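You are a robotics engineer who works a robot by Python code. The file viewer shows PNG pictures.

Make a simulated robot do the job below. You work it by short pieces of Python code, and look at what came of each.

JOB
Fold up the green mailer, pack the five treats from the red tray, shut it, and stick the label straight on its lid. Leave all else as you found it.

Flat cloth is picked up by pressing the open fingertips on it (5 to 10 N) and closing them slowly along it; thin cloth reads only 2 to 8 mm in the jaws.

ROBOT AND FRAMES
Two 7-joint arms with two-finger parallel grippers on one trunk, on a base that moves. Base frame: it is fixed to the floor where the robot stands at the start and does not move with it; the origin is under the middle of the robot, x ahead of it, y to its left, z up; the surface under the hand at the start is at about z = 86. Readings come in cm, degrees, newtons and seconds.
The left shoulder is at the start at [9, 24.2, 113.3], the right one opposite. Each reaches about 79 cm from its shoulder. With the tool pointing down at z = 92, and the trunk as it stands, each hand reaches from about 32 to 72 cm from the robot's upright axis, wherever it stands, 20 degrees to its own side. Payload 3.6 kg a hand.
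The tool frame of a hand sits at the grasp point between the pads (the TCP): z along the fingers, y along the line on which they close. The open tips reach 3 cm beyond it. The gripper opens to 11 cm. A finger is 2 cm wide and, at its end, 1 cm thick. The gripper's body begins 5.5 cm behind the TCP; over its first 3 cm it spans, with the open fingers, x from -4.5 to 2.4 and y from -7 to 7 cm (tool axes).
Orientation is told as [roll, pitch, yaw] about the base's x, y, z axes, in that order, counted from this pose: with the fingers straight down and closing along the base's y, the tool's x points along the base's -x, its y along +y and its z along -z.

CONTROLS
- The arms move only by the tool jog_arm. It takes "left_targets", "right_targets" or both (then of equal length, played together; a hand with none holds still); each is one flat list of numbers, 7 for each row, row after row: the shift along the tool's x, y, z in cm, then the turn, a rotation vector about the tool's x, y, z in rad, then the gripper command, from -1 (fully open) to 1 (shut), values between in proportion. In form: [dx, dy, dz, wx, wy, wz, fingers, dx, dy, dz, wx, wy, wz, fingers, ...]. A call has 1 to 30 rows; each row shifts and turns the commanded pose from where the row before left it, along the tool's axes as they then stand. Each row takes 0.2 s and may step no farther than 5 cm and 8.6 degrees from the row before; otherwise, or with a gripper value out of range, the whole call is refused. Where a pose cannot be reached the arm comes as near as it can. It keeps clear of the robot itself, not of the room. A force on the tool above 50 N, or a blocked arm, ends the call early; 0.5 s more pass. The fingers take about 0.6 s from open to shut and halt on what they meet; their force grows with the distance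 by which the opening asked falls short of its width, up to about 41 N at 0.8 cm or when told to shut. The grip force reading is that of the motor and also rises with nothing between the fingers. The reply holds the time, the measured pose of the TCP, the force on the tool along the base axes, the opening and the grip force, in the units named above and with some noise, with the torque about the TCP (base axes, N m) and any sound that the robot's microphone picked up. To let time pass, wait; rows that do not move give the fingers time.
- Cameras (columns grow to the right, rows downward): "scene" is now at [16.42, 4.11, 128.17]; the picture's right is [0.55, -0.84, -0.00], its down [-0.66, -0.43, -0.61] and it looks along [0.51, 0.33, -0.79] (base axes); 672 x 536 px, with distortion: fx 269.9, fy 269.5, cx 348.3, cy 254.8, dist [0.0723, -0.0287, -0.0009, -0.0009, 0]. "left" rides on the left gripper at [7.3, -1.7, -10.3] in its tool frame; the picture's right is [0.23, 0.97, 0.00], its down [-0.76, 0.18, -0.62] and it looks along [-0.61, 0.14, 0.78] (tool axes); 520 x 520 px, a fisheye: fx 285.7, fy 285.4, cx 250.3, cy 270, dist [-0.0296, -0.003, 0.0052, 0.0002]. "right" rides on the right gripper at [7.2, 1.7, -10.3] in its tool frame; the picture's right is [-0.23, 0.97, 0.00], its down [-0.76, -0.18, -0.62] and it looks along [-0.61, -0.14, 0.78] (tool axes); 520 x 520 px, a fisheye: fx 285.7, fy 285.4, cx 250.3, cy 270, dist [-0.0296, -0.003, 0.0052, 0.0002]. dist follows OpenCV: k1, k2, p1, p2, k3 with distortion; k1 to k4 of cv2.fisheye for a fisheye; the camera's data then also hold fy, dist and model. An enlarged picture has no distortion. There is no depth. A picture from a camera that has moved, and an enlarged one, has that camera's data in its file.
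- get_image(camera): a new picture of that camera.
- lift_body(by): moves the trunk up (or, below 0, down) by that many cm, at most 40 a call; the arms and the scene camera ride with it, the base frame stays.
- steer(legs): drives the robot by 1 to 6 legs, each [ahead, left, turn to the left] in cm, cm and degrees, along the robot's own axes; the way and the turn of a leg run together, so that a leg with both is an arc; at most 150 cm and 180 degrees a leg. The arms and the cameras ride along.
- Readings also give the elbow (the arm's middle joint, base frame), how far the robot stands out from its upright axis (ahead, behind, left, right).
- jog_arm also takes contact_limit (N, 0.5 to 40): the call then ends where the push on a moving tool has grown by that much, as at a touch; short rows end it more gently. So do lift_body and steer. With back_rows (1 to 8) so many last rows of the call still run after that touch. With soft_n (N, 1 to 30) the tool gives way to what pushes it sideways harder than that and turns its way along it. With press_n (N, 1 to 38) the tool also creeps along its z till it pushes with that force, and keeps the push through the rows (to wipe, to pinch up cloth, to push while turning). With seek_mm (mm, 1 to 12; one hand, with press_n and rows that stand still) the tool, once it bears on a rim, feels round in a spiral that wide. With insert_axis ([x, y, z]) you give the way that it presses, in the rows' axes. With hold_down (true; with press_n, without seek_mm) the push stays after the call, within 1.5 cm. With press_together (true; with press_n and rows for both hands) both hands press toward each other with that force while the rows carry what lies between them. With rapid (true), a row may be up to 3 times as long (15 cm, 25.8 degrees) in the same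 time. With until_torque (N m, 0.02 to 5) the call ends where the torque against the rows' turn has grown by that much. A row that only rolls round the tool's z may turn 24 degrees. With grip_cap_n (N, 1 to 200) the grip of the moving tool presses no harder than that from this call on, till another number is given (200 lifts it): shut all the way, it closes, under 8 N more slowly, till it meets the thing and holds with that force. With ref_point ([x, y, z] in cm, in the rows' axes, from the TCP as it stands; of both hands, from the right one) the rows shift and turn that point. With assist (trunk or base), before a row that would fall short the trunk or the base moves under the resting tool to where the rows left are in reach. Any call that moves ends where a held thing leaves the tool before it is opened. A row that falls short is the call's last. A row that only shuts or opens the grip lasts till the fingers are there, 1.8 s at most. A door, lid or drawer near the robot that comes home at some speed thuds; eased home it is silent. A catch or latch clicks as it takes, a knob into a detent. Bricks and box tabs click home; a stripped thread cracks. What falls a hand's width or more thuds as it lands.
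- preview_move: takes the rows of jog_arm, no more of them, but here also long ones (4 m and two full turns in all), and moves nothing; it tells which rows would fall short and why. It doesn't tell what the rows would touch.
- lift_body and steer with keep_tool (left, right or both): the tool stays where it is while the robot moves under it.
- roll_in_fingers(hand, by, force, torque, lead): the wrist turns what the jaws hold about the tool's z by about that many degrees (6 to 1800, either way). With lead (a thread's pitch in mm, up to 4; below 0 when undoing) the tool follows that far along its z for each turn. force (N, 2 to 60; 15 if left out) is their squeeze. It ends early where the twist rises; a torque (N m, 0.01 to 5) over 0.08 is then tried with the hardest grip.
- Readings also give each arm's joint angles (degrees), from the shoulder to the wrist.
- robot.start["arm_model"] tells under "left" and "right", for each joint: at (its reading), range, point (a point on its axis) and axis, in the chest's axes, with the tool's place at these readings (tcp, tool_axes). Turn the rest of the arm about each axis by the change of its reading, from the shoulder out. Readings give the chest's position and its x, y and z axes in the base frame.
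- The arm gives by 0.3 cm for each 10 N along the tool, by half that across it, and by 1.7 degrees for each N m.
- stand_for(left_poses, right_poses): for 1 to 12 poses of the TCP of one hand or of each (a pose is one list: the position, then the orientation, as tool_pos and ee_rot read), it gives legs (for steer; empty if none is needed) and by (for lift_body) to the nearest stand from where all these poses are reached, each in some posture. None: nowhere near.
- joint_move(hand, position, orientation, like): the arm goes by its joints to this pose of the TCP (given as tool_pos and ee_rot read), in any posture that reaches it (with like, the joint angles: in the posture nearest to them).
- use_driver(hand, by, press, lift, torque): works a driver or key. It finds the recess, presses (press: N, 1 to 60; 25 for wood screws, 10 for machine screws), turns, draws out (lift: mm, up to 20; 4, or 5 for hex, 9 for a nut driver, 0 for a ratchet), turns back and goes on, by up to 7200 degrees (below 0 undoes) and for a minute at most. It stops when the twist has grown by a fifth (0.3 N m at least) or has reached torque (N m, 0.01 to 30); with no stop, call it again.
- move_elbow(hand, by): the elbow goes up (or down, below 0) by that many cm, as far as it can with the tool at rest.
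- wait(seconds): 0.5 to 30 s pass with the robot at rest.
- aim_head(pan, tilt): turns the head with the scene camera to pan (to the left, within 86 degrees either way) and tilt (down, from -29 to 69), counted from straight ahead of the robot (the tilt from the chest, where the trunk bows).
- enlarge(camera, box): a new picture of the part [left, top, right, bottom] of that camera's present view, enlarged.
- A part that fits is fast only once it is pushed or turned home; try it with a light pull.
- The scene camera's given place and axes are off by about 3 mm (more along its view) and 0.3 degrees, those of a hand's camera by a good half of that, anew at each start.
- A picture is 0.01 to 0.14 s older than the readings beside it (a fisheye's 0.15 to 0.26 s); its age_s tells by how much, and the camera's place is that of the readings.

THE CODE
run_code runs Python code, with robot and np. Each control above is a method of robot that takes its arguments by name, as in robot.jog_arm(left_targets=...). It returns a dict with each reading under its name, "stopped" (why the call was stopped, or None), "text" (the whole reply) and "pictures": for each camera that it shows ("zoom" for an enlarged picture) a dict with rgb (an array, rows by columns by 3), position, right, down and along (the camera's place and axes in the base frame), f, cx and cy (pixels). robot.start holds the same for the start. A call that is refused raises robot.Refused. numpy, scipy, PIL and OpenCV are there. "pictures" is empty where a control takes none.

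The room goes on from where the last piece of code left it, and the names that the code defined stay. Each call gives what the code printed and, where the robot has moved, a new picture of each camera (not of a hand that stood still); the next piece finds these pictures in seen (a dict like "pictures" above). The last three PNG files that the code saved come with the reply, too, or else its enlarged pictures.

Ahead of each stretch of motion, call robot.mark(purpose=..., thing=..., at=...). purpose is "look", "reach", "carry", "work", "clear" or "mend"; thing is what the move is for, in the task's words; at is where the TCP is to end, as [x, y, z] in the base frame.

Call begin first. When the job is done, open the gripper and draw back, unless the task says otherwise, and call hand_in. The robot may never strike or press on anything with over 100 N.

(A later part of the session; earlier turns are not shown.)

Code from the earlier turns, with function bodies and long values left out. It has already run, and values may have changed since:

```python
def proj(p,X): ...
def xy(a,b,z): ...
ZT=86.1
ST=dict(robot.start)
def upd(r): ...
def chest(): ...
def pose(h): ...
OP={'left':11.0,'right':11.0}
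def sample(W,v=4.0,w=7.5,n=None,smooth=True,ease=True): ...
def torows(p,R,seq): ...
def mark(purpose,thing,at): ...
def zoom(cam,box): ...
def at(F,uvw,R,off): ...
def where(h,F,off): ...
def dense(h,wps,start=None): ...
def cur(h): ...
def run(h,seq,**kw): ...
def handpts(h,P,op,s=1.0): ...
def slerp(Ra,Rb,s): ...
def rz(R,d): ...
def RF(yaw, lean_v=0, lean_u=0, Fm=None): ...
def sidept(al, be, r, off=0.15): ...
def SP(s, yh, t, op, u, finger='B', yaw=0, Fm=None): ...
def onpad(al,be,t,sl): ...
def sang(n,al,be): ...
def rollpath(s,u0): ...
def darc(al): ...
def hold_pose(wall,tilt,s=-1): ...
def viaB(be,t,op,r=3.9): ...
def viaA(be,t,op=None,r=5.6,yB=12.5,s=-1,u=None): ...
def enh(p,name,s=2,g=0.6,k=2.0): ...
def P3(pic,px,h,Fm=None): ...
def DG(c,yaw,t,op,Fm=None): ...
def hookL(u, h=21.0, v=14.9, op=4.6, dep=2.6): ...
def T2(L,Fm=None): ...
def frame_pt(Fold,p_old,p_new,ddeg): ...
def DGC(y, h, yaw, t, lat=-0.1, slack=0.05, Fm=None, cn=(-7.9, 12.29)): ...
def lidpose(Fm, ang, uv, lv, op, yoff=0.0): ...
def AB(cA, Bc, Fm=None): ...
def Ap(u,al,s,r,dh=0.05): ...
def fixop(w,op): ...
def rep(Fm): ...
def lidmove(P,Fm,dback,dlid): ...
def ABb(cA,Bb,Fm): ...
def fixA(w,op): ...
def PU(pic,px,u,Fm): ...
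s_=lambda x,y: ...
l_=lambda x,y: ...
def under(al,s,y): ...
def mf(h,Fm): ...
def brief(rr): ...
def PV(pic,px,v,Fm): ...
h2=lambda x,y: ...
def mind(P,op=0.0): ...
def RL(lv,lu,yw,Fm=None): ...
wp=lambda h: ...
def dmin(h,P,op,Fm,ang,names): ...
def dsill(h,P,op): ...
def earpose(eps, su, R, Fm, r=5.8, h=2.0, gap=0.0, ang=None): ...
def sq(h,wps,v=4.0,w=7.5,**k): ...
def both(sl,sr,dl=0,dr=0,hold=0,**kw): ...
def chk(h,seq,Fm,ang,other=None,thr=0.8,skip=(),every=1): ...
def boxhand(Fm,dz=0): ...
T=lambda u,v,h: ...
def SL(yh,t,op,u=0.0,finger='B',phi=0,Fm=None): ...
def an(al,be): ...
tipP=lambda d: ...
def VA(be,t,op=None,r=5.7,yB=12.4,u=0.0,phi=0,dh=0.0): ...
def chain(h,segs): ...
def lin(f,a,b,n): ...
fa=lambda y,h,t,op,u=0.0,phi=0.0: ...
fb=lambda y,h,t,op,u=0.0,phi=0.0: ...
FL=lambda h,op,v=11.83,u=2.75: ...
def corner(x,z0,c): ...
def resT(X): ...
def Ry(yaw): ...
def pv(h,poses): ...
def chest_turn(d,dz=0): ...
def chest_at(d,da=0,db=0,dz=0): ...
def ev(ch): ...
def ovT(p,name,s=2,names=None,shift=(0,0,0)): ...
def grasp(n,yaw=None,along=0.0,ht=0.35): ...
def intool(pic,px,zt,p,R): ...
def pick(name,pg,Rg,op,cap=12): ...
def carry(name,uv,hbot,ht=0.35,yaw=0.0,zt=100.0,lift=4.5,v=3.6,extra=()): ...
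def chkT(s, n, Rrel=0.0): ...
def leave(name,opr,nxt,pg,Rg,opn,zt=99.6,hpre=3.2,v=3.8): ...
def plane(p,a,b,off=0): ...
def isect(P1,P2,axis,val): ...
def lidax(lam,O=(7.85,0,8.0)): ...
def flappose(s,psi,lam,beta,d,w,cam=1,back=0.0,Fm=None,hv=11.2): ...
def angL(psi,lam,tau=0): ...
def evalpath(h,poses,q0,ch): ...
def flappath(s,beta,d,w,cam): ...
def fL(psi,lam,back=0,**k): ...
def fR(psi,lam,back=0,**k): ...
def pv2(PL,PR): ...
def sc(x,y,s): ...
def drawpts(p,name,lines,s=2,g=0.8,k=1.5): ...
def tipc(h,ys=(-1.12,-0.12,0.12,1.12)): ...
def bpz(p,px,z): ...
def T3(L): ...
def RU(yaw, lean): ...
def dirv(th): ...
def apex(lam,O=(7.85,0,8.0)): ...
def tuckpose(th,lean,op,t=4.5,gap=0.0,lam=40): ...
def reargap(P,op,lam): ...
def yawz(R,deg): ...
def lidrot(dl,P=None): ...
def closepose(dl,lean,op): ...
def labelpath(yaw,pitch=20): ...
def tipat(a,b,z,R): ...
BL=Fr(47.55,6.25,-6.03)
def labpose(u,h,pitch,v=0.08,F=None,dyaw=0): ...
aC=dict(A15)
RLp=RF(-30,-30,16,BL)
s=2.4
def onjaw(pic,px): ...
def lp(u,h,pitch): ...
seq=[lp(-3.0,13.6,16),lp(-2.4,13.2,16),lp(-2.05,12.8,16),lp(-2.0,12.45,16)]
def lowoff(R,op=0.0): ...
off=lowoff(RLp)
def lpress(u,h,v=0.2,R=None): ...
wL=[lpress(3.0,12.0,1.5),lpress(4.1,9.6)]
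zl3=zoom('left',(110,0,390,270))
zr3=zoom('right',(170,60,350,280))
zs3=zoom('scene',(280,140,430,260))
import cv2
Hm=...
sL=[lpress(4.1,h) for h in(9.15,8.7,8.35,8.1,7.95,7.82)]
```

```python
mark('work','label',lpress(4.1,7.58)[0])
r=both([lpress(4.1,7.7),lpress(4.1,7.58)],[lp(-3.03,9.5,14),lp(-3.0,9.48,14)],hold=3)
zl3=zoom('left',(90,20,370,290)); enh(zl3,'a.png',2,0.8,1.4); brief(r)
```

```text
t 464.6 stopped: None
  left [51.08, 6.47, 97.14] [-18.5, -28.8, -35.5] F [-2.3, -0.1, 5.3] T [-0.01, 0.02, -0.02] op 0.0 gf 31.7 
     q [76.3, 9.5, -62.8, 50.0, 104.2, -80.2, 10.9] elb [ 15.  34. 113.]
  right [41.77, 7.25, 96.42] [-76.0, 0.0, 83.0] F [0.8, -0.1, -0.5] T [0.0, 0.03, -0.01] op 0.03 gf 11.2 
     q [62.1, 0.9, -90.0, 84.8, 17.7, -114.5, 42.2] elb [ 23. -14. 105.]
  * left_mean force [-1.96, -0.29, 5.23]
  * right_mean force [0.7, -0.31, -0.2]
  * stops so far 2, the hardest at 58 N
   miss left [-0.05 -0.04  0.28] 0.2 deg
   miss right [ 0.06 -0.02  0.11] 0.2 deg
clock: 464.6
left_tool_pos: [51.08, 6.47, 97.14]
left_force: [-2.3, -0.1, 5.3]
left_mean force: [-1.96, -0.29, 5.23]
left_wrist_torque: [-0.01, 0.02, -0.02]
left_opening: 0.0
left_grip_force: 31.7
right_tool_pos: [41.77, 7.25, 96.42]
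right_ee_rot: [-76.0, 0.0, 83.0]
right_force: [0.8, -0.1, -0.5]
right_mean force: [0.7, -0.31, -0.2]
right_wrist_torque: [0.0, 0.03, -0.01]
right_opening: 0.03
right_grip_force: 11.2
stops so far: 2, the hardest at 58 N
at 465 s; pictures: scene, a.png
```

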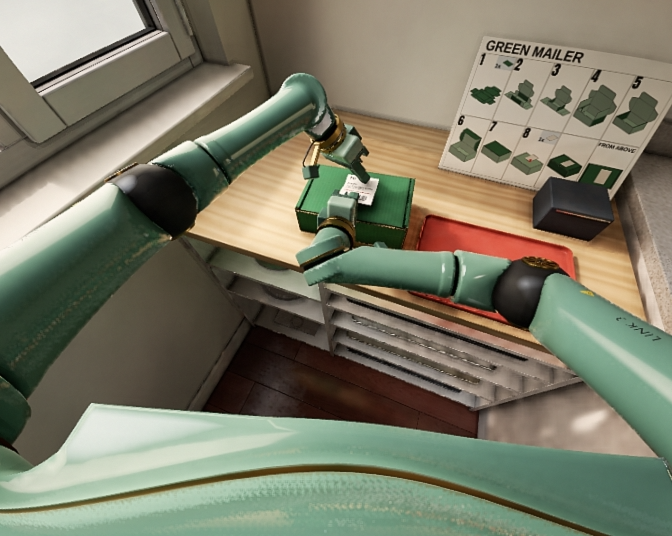

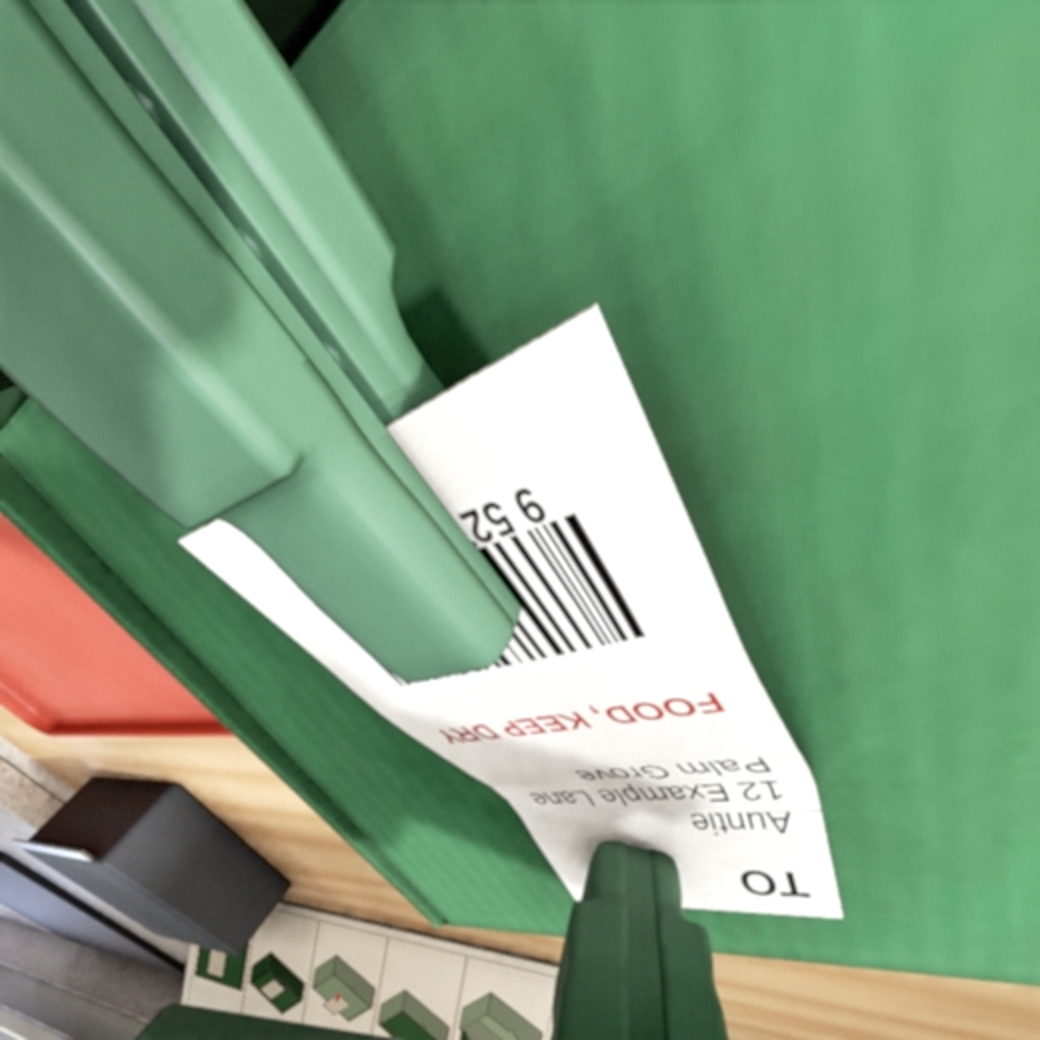

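```python
p,R=cur('right')
def lq(u,h,pitch,op,v=0.36): return (*labpose(u,h,pitch,v=v,dyaw=-0.8),op)
s1=[lq(-3.0,9.85,14,1.4),lq(-3.0,10.05,14,1.4)]
o=OP['right']; OP['right']=1.4
s2=sample(dense('right',[lq(-6.0,10.6,14,1.4),lq(-8.5,12.5,17,2.5,-3),lq(-8.0,16,25,6.0,-14),lq(-7.0,18,30,8.0,-26)],s1[-1][:2]),v=3,w=6); OP['right']=o
sR=s1+s2; print(len(sR)); chk('right',sR,BL,aC,other=(*cur('left'),0),thr=1.0)
t=robot.preview_move(right_targets=torows(p,R,sR))['text']; print(t)
if 'every row' in t:
    mark('clear','label',sR[-1][0]); r=run('right',sR); brief(r)
    zl3=zoom('left',(90,0,370,290)); enh(zl3,'a.png',2,0.8,1.4); zs3=zoom('scene',(280,140,430,260)); enh(zs3,'c.png',2,0.9,1.15)
```

```text
15
  right 0 [-5.9  0.4 10.6] ['sA/front 0.9', 'fA/lid 0.6', 'sA/lid 0.7']
  right 1 [-5.9  0.4 10.8] ['fA/lid 0.8', 'sA/lid 0.9']
  right 2 [-7.   0.5 10.9] ['sA/front 0.9', 'fA/lid 0.9']
every row is in reach
t 469.1 stopped: None
  right [35.34, -18.56, 105.5] [-60.2, -0.1, 83.1] F [-0.4, 0.0, 0.2] T [0.0, 0.06, -0.02] op 8.02 gf 0.1 
     q [54.0, 49.6, -60.4, 139.3, 48.4, -119.6, 26.2] elb [ 22. -40. 108.]
  * stops so far 2, the hardest at 58 N
   miss [ 0.06  0.   -0.1 ]
clock: 469.1
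left_tool_pos: [51.1, 6.47, 97.14]
left_force: [-0.6, -0.8, 6.1]
left_wrist_torque: [-0.06, 0.01, 0.0]
left_opening: 0.0
left_grip_force: 31.9
right_tool_pos: [35.34, -18.56, 105.5]
right_ee_rot: [-60.2, -0.1, 83.1]
right_force: [-0.4, 0.0, 0.2]
right_wrist_torque: [0.0, 0.06, -0.02]
right_opening: 8.02
right_grip_force: 0.1
stops so far: 2, the hardest at 58 N
at 469 s; pictures: scene, right, a.png, c.png
```

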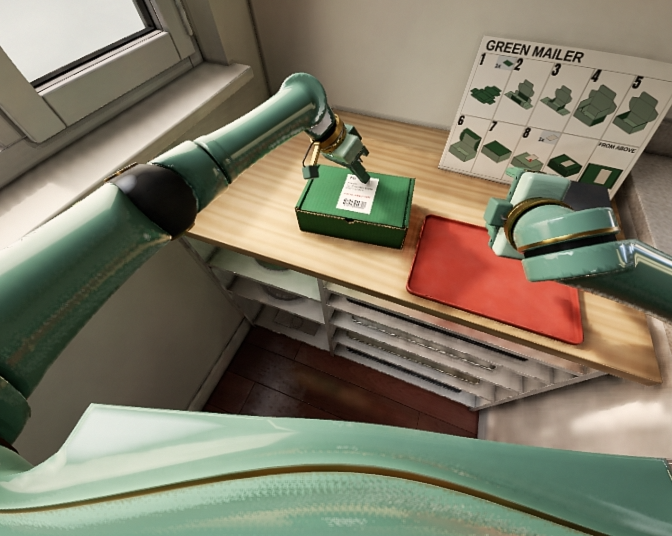

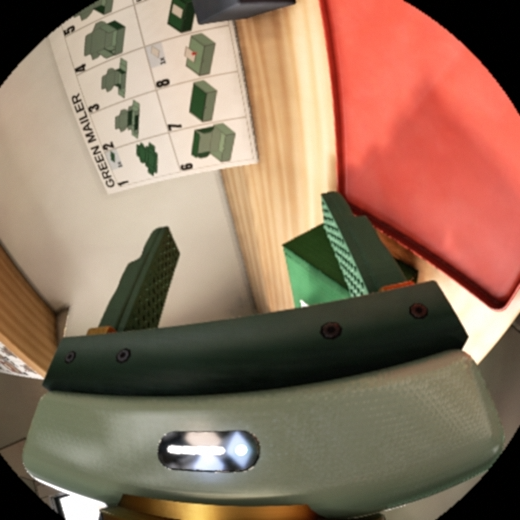

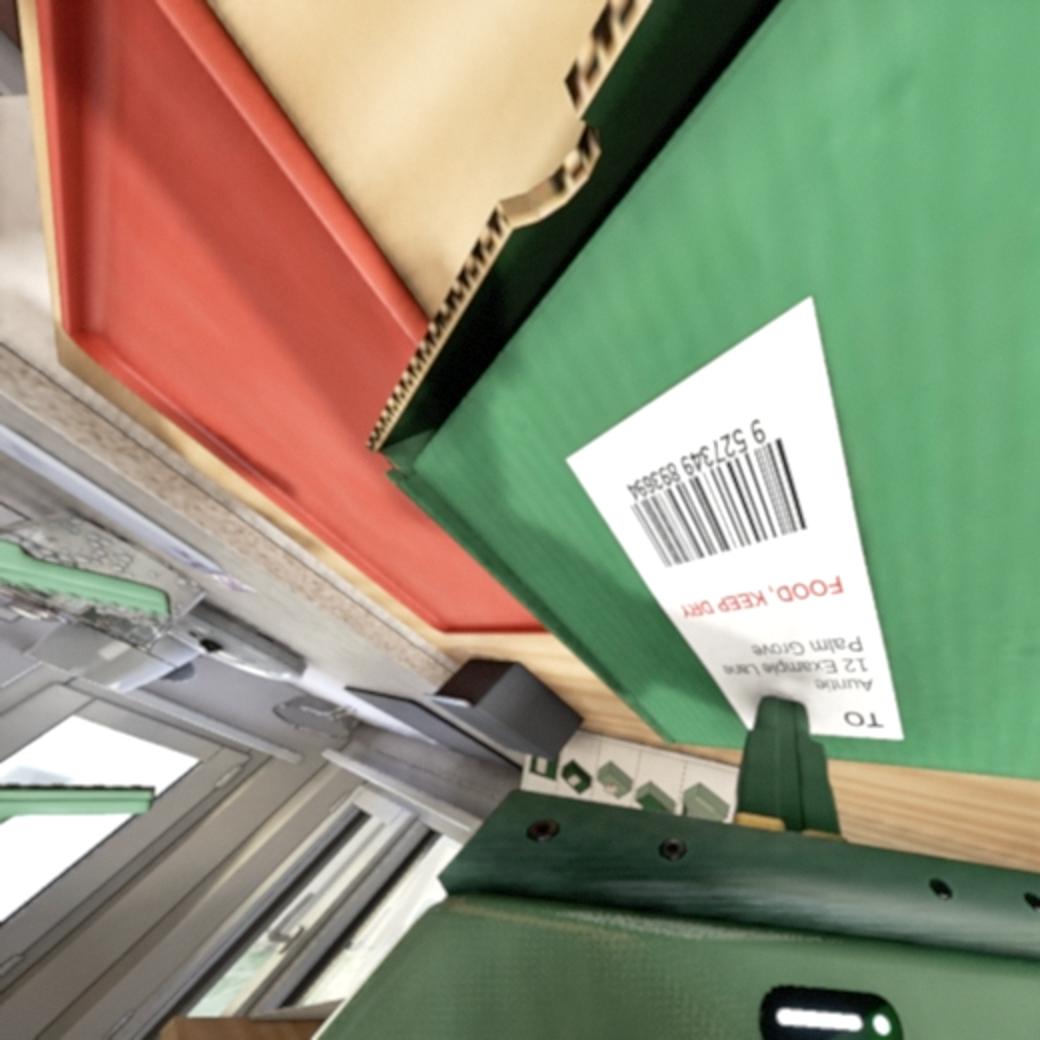

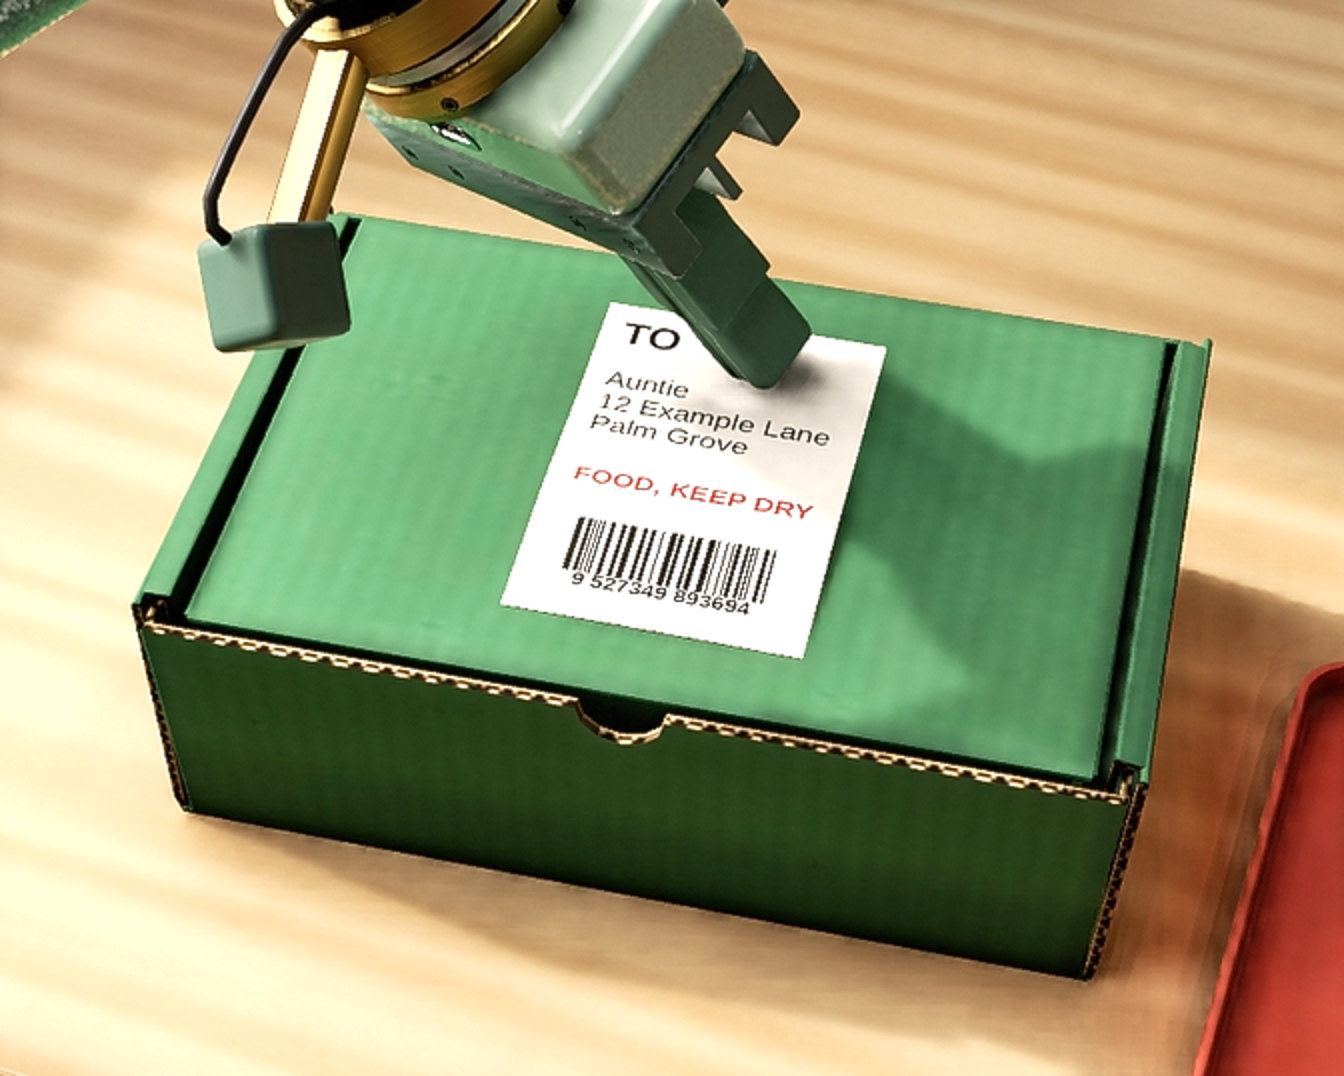

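```python
RD=RF(0,0,22,BL); offD=np.array([0.9,0,3.0]); print(np.round(BL.R.T@RD,2))
def dab(u,h,v=0.12): return (at(BL,[u,v,h],RD,offD),RD,3.0)
pl_,Rl=cur('left')
s1=sq('left',[(pl_+[0,0,1.6],Rl,0.0),(dab(4.3,10.3)[0]+[0,0.3,0],slerp(Rl,RD,0.75),2.6),dab(4.3,9.2)],v=1.5,w=7.5)
s2=[dab(4.3,h) for h in(8.6,8.15,7.8,7.5)]+[dab(4.3,7.5)]*4
print(len(s1),[round(float(BL.inv(handpts('left',s[:2],s[2]))[:,2].min()),1) for s in s1])
t=robot.preview_move(left_targets=torows(pl_,Rl,s1+s2))['text']; print(t)
if 'every row' in t:
    mark('work','label',s2[-1][0]); r=run('left',s1+s2); print(where('left',BL,offD))
```

```text
[[-0.93  0.    0.37]
 [-0.    1.   -0.  ]
 [-0.37  0.   -0.93]]
9 [8.1, 9.1, 9.4, 9.7, 9.9, 10.0, 10.0, 9.5, 9.2]
every row is in reach
t 472.6 stopped: None
  left [51.48, 5.86, 97.16] [-0.1, -22.4, -5.8] F [1.0, 0.5, 7.5] T [0.05, -0.06, 0.0] op 3.03 gf 0.0 
     q [83.8, 3.4, -80.3, 54.5, 84.5, -86.9, 69.4] elb [ 17.  30. 116.]
  * left_mean force [1.22, 0.94, 7.45]
  * right_mean force [-0.19, -0.01, -0.15]
  * stops so far 2, the hardest at 58 N
   miss [-0.07 -0.09  0.44]
[4.26 0.02 7.94]
at 473 s; pictures: scene, left
```

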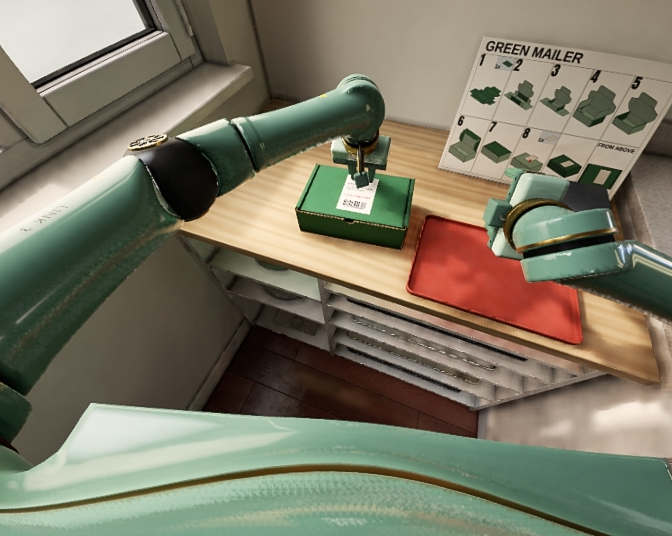

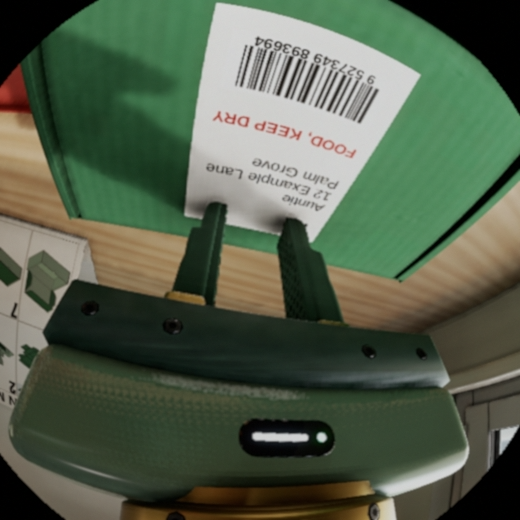

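```python
def hop(u0,h0,u1,h1):
    return [dab(u0,h0+0.9),dab(u0-0.2,h0+1.7),dab((u0+u1)/2,h0+2.0),dab(u1+0.1,h1+1.9),dab(u1,h1+1.2),dab(u1,h1+0.7),dab(u1,h1+0.3),dab(u1,h1)]+[dab(u1,h1)]*4
mark('work','label',dab(0.4,7.3)[0]); r=run('left',hop(4.3,7.5,0.4,7.3)); print(where('left',BL,offD))
if not r['stopped']:
    mark('work','label',dab(-3.5,7.18)[0]); r=run('left',hop(0.4,7.3,-3.5,7.18)); print(where('left',BL,offD))
```

```text
t 475.1 stopped: None
  left [47.67, 6.31, 97.07] [-0.1, -22.3, -5.8] F [-1.5, 1.7, 10.8] T [0.1, 0.01, 0.02] op 3.03 gf 0.4 
     q [83.2, 10.2, -82.8, 70.5, 85.2, -90.9, 80.3] elb [ 15.  34. 115.]
  * left_mean force [-1.45, 1.44, 10.94]
  * right_mean force [-0.13, 0.18, 0.03]
  * stops so far 2, the hardest at 58 N
   miss [-0.   -0.05  0.55]
[0.42 0.07 7.85]
t 477.6 stopped: None
  left [43.62, 6.64, 96.99] [-0.2, -22.4, -5.8] F [0.5, 0.1, 11.9] T [0.09, 0.0, 0.02] op 3.03 gf 0.2 
     q [82.5, 15.4, -84.3, 83.8, 85.4, -94.6, 89.7] elb [ 14.  37. 115.]
  * left_mean force [-0.38, -0.51, 11.23]
  * right_mean force [0.25, -0.03, -0.16]
  * stops so far 2, the hardest at 58 N
   miss [-0.17 -0.13  0.59]
[-3.64 -0.03  7.77]
at 478 s; pictures: scene, left
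```

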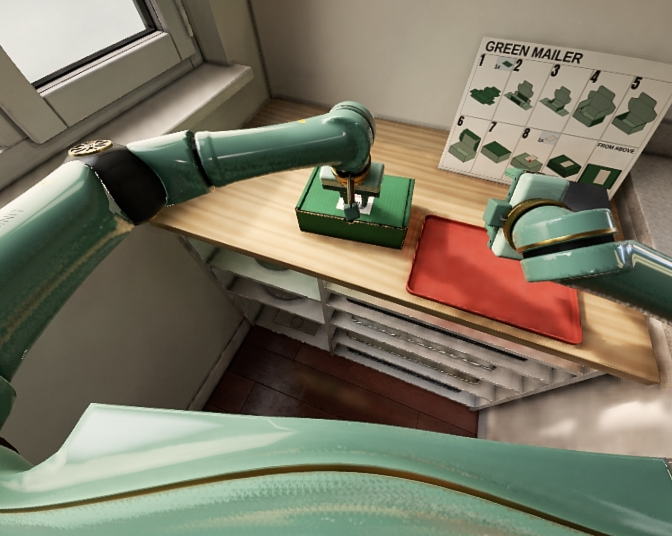

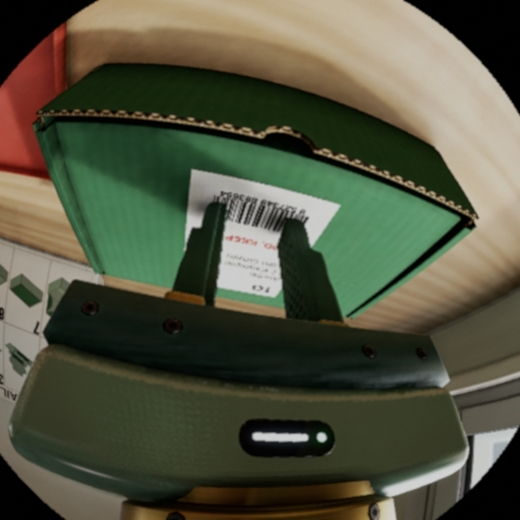

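```python
pl_,Rl=cur('left'); Re=RF(0,-10,22,BL)
wL=[(pl_+[0,0,3.5],Rl,3.0),(BL(np.array([-7.0,15,23.])),Re,9.0)]
sL=sq('left',wL,v=3,w=6); print(np.round(evalpath('left',[s[:2] for s in sL],ST['left_joint angles'],chest())[2][::4]).tolist())
mark('clear','label',sL[-1][0]); r=run('left',sL+[sL[-1]]); brief(r)
zf=zoom('scene',(285,148,425,262)); enh(zf,'c.png',2,0.85,1.3)
```

```text
[[14.0, 36.0, 115.0], [14.0, 37.0, 117.0], [13.0, 39.0, 118.0], [11.0, 43.0, 119.0], [7.0, 47.0, 120.0]]
t 480.3 stopped: None
  left [42.11, 21.79, 109.28] [-10.0, -22.4, -5.9] F [0.9, -0.4, 0.5] T [0.0, 0.0, 0.02] op 8.98 gf 0.1 
     q [88.5, 43.1, -70.9, 99.1, 107.3, -97.8, 73.6] elb [  5.  48. 120.]
  * stops so far 2, the hardest at 58 N
   miss [-0.05 -0.11  0.18]
clock: 480.3
left_tool_pos: [42.11, 21.79, 109.28]
left_force: [0.9, -0.4, 0.5]
left_wrist_torque: [0.0, 0.0, 0.02]
left_opening: 8.98
left_grip_force: 0.1
right_tool_pos: [35.37, -18.59, 105.45]
right_ee_rot: [-60.0, -0.1, 83.1]
right_force: [-0.4, -0.3, -0.3]
right_wrist_torque: [-0.01, 0.01, -0.03]
right_opening: 8.02
right_grip_force: 0.0
stops so far: 2, the hardest at 58 N
at 480 s; pictures: scene, left, c.png
```

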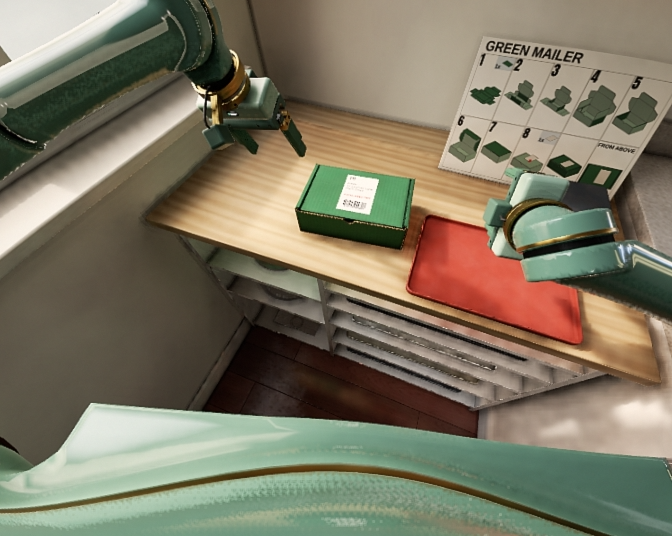

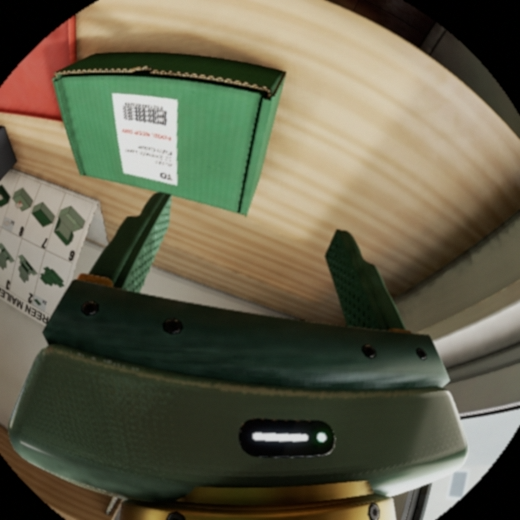

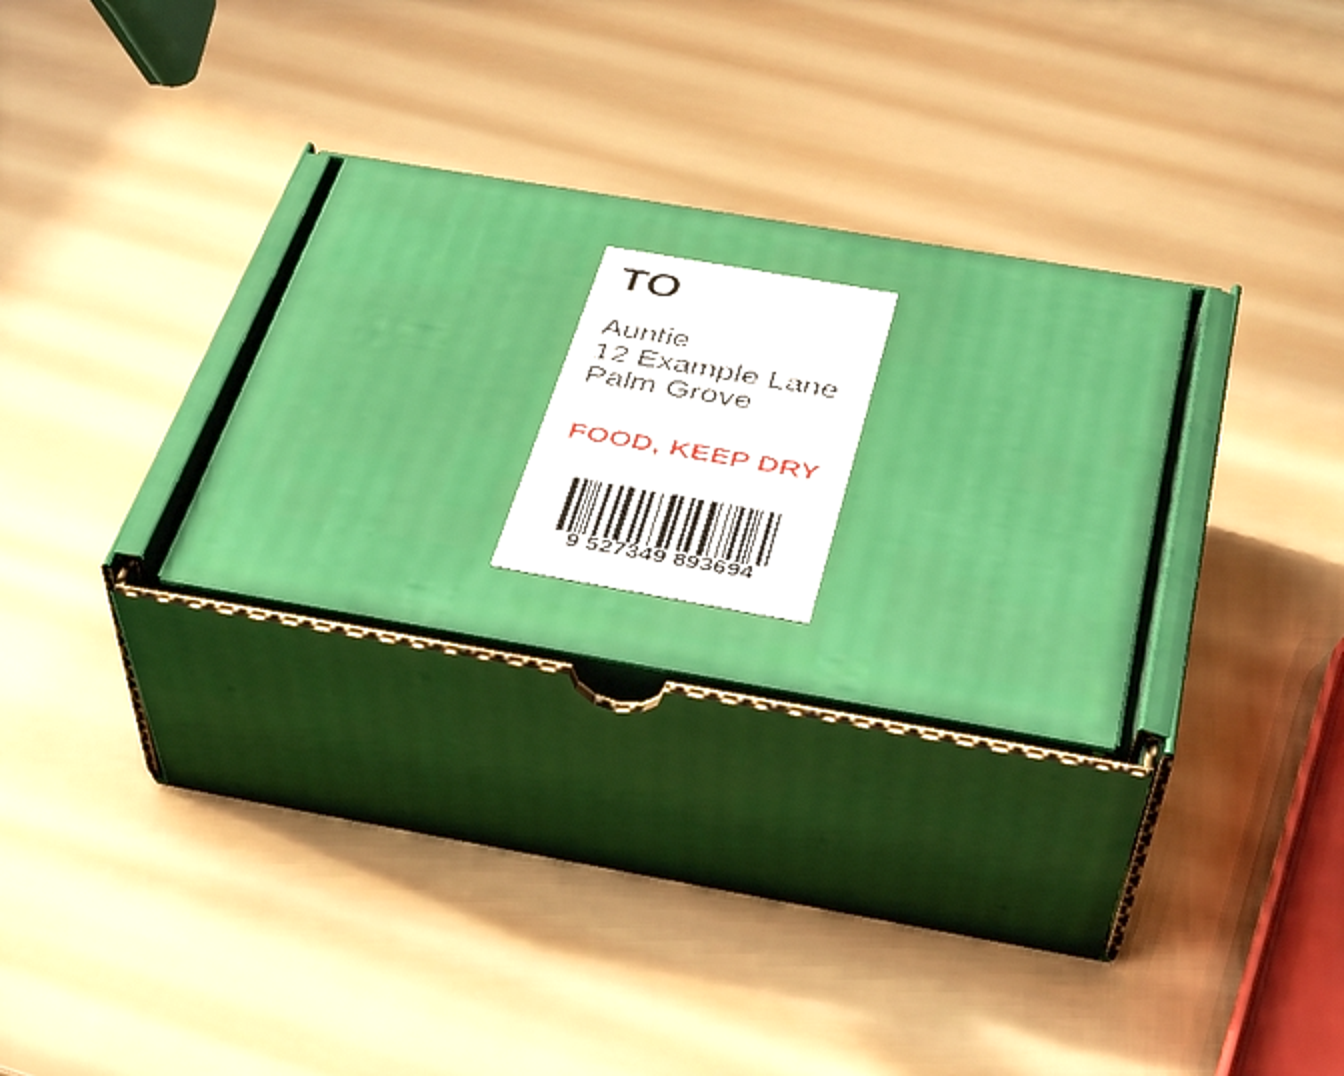

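```python
r=upd(robot.wait(seconds=5)); print([l for l in r['text'].split('\n') if 'heard' in l])
zf2=zoom('scene',(285,148,425,262)); print('mean picture change',np.abs(zf2['rgb'].astype(float)-zf['rgb']).mean().round(2))
Hm=cv2.getPerspectiveTransform(np.float32([(159,579),(1119,749),(1192,291),(345,159)]),np.float32([(-7.65,11.12),(-7.65,-11.12),(7.65,-11.12),(7.65,11.12)]))
C=cv2.perspectiveTransform(np.float32([[(606,246),(898,294),(810,624),(491,566)]]),Hm)[0]; print(C.round(2),'centre',C.mean(0).round(2))
d=(C[0]-C[3])+(C[1]-C[2]); print('angle',np.degrees(np.arctan2(d[1],d[0])).round(2))
enh(zf2,'c.png',1.5,0.85,1.3)
p0=robot.start['pictures']['scene']; pn=robot.get_image(camera='scene')['pictures']['scene']
tr=[bpz(pn,q,87.7) for q in[(426,215),(407,290),(582,343)]]; dp=[xy(55.9,-24.1,ZT),xy(55.9,-35.7,ZT)]; sh=[bpz(pn,(439,166),ZT)]
drawpts(p0,'a.png',[tr,dp,sh],2,0.9,1.1); drawpts(pn,'b.png',[tr,dp,sh],2,0.9,1.1); print(np.round(proj(p0,np.array(tr+dp+sh))))
```

```text
[]
mean picture change 1.92
[[ 5.9   3.67]
 [ 5.83 -3.9 ]
 [-5.58 -3.79]
 [-5.51  3.76]] centre [ 0.16 -0.06]
angle -0.5
[[538. 313.]
 [466. 429.]
 [791. 728.]
 [729. 411.]
 [830. 479.]
 [583. 244.]]
at 485 s; pictures: scene, c.png, a.png, b.png
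```

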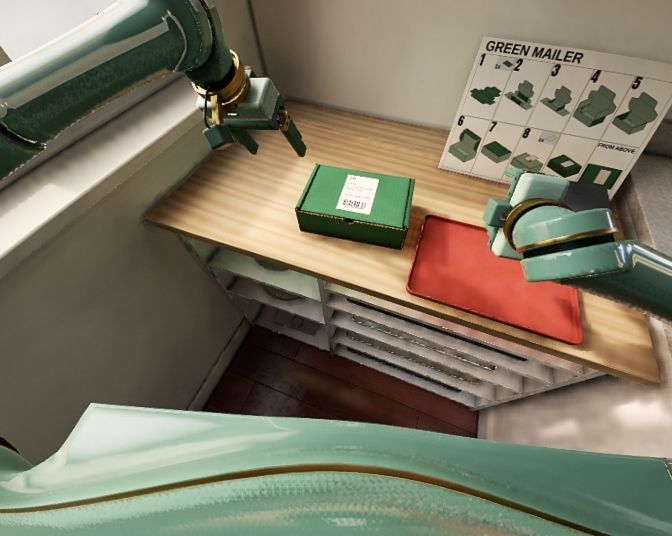

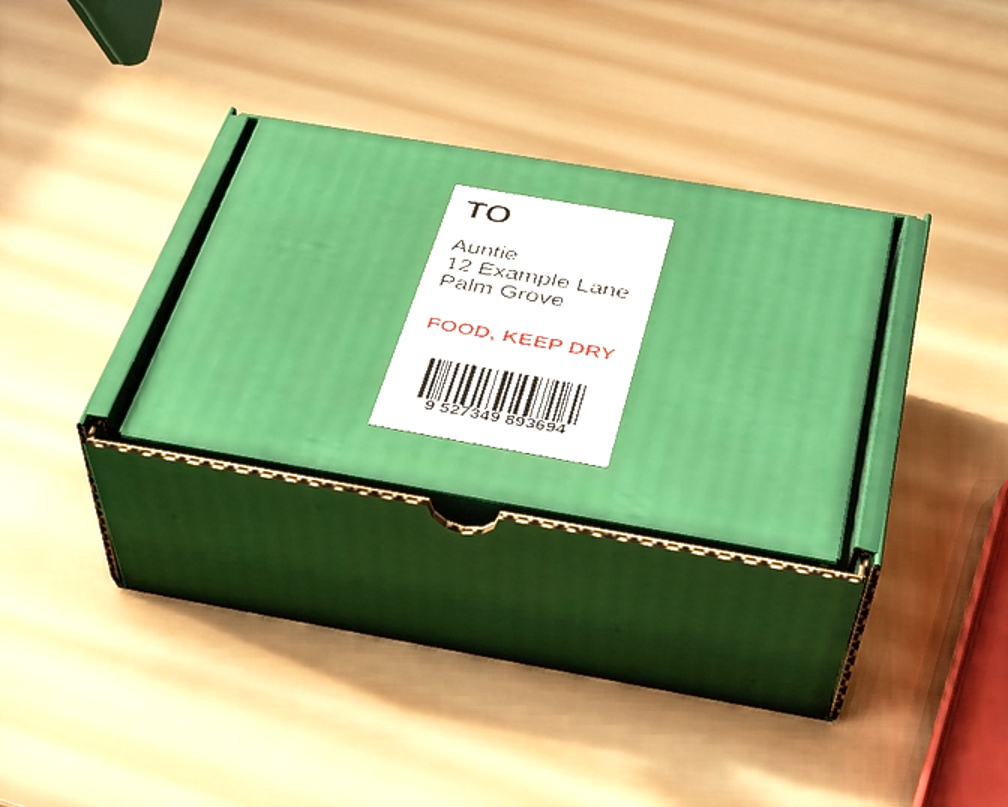

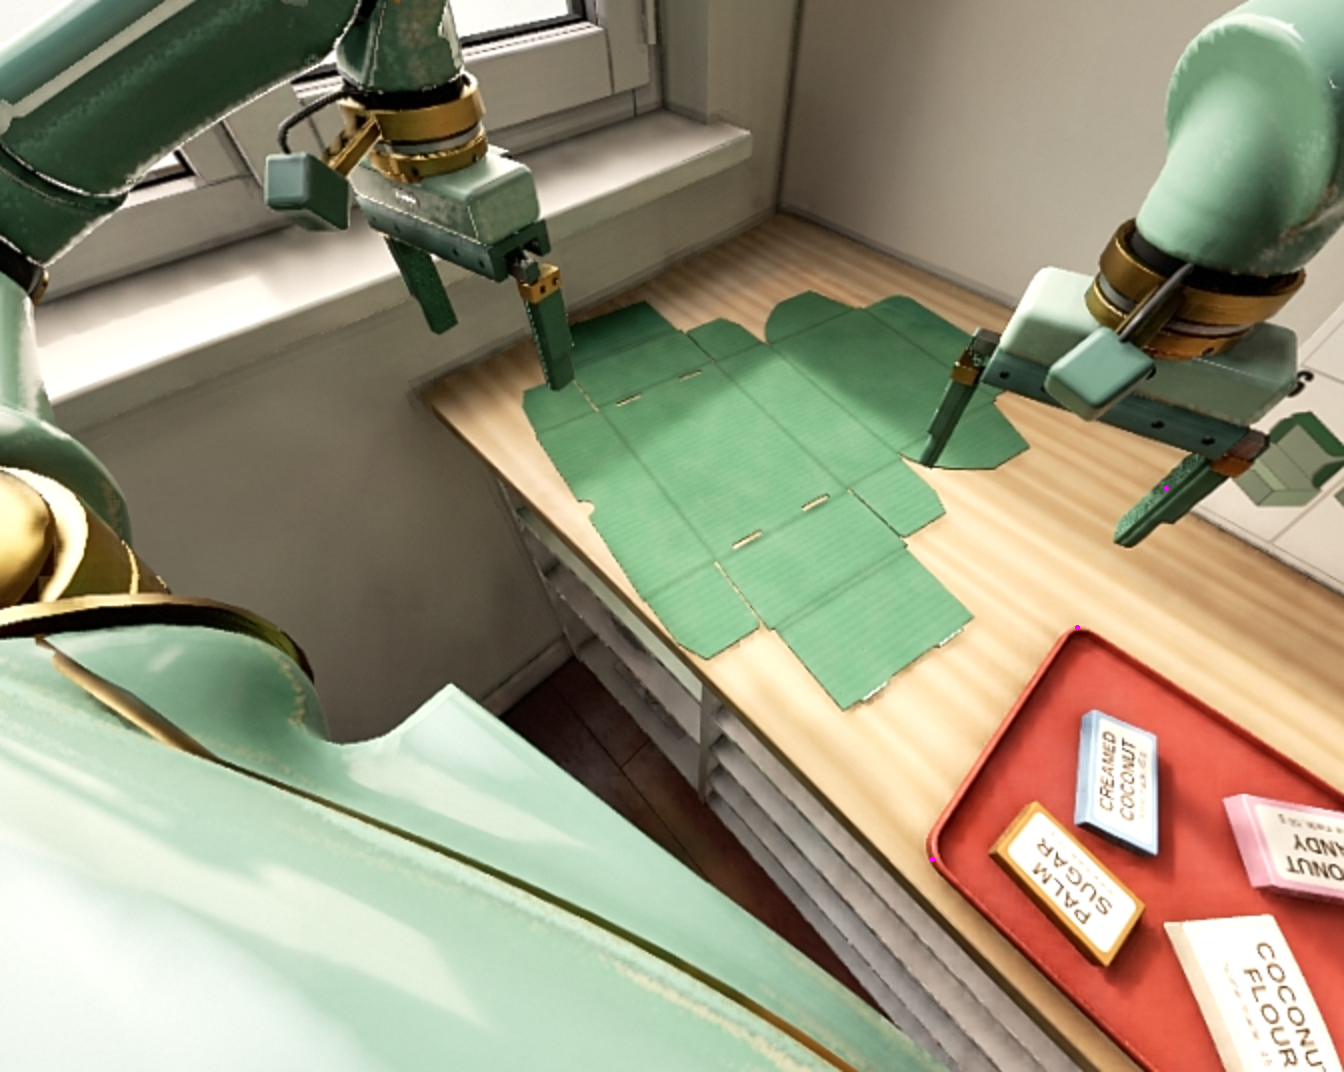

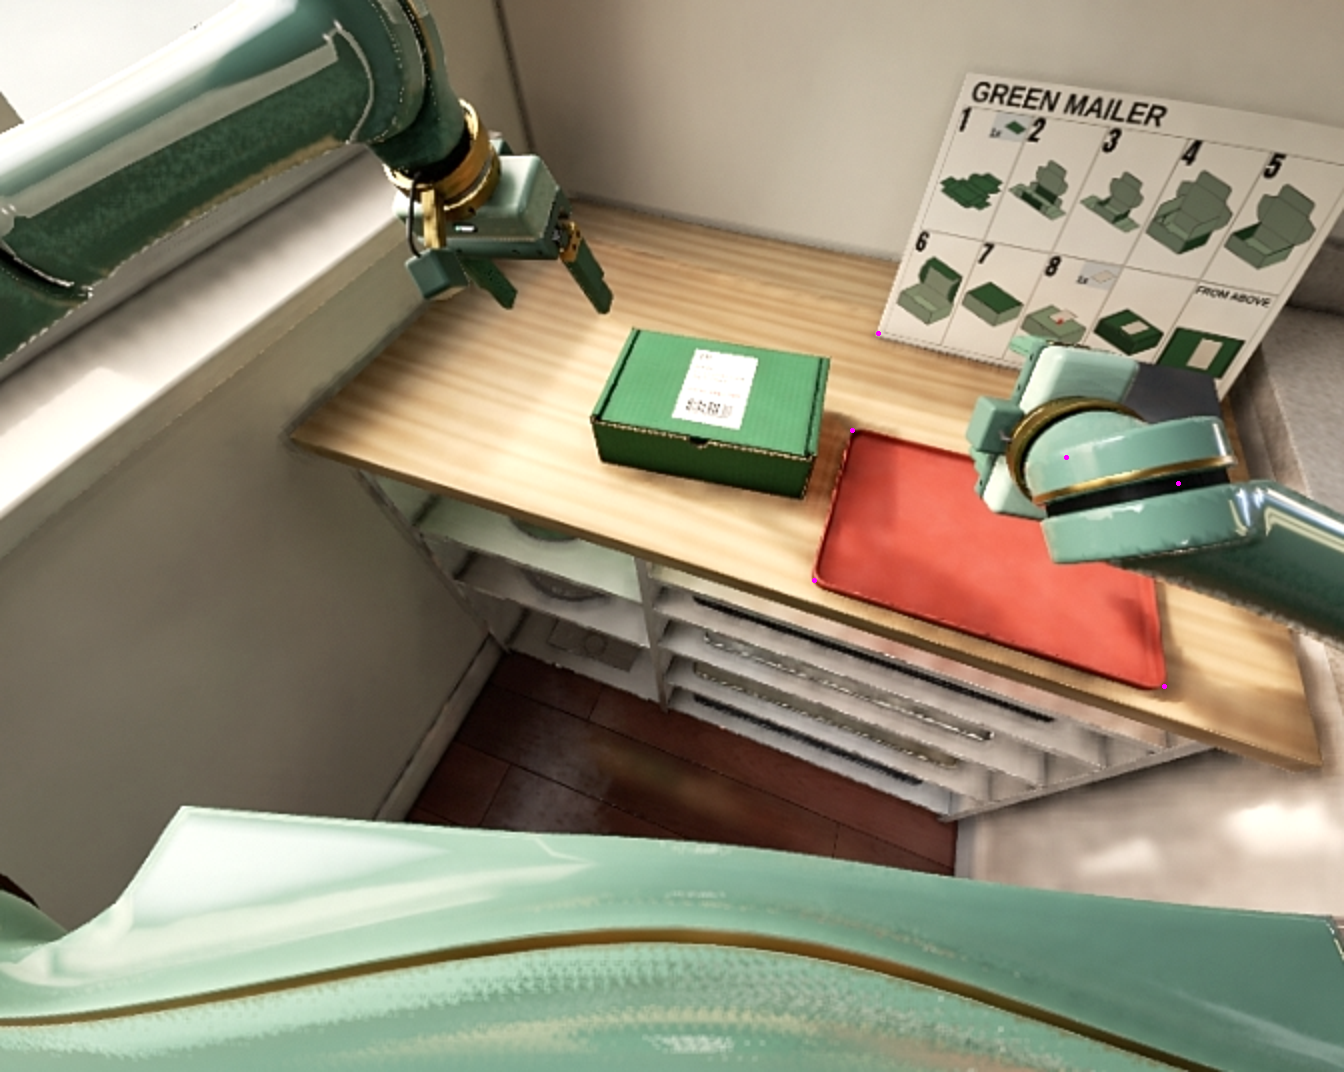

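Request:
hand_in()

```text
Handed in.
```

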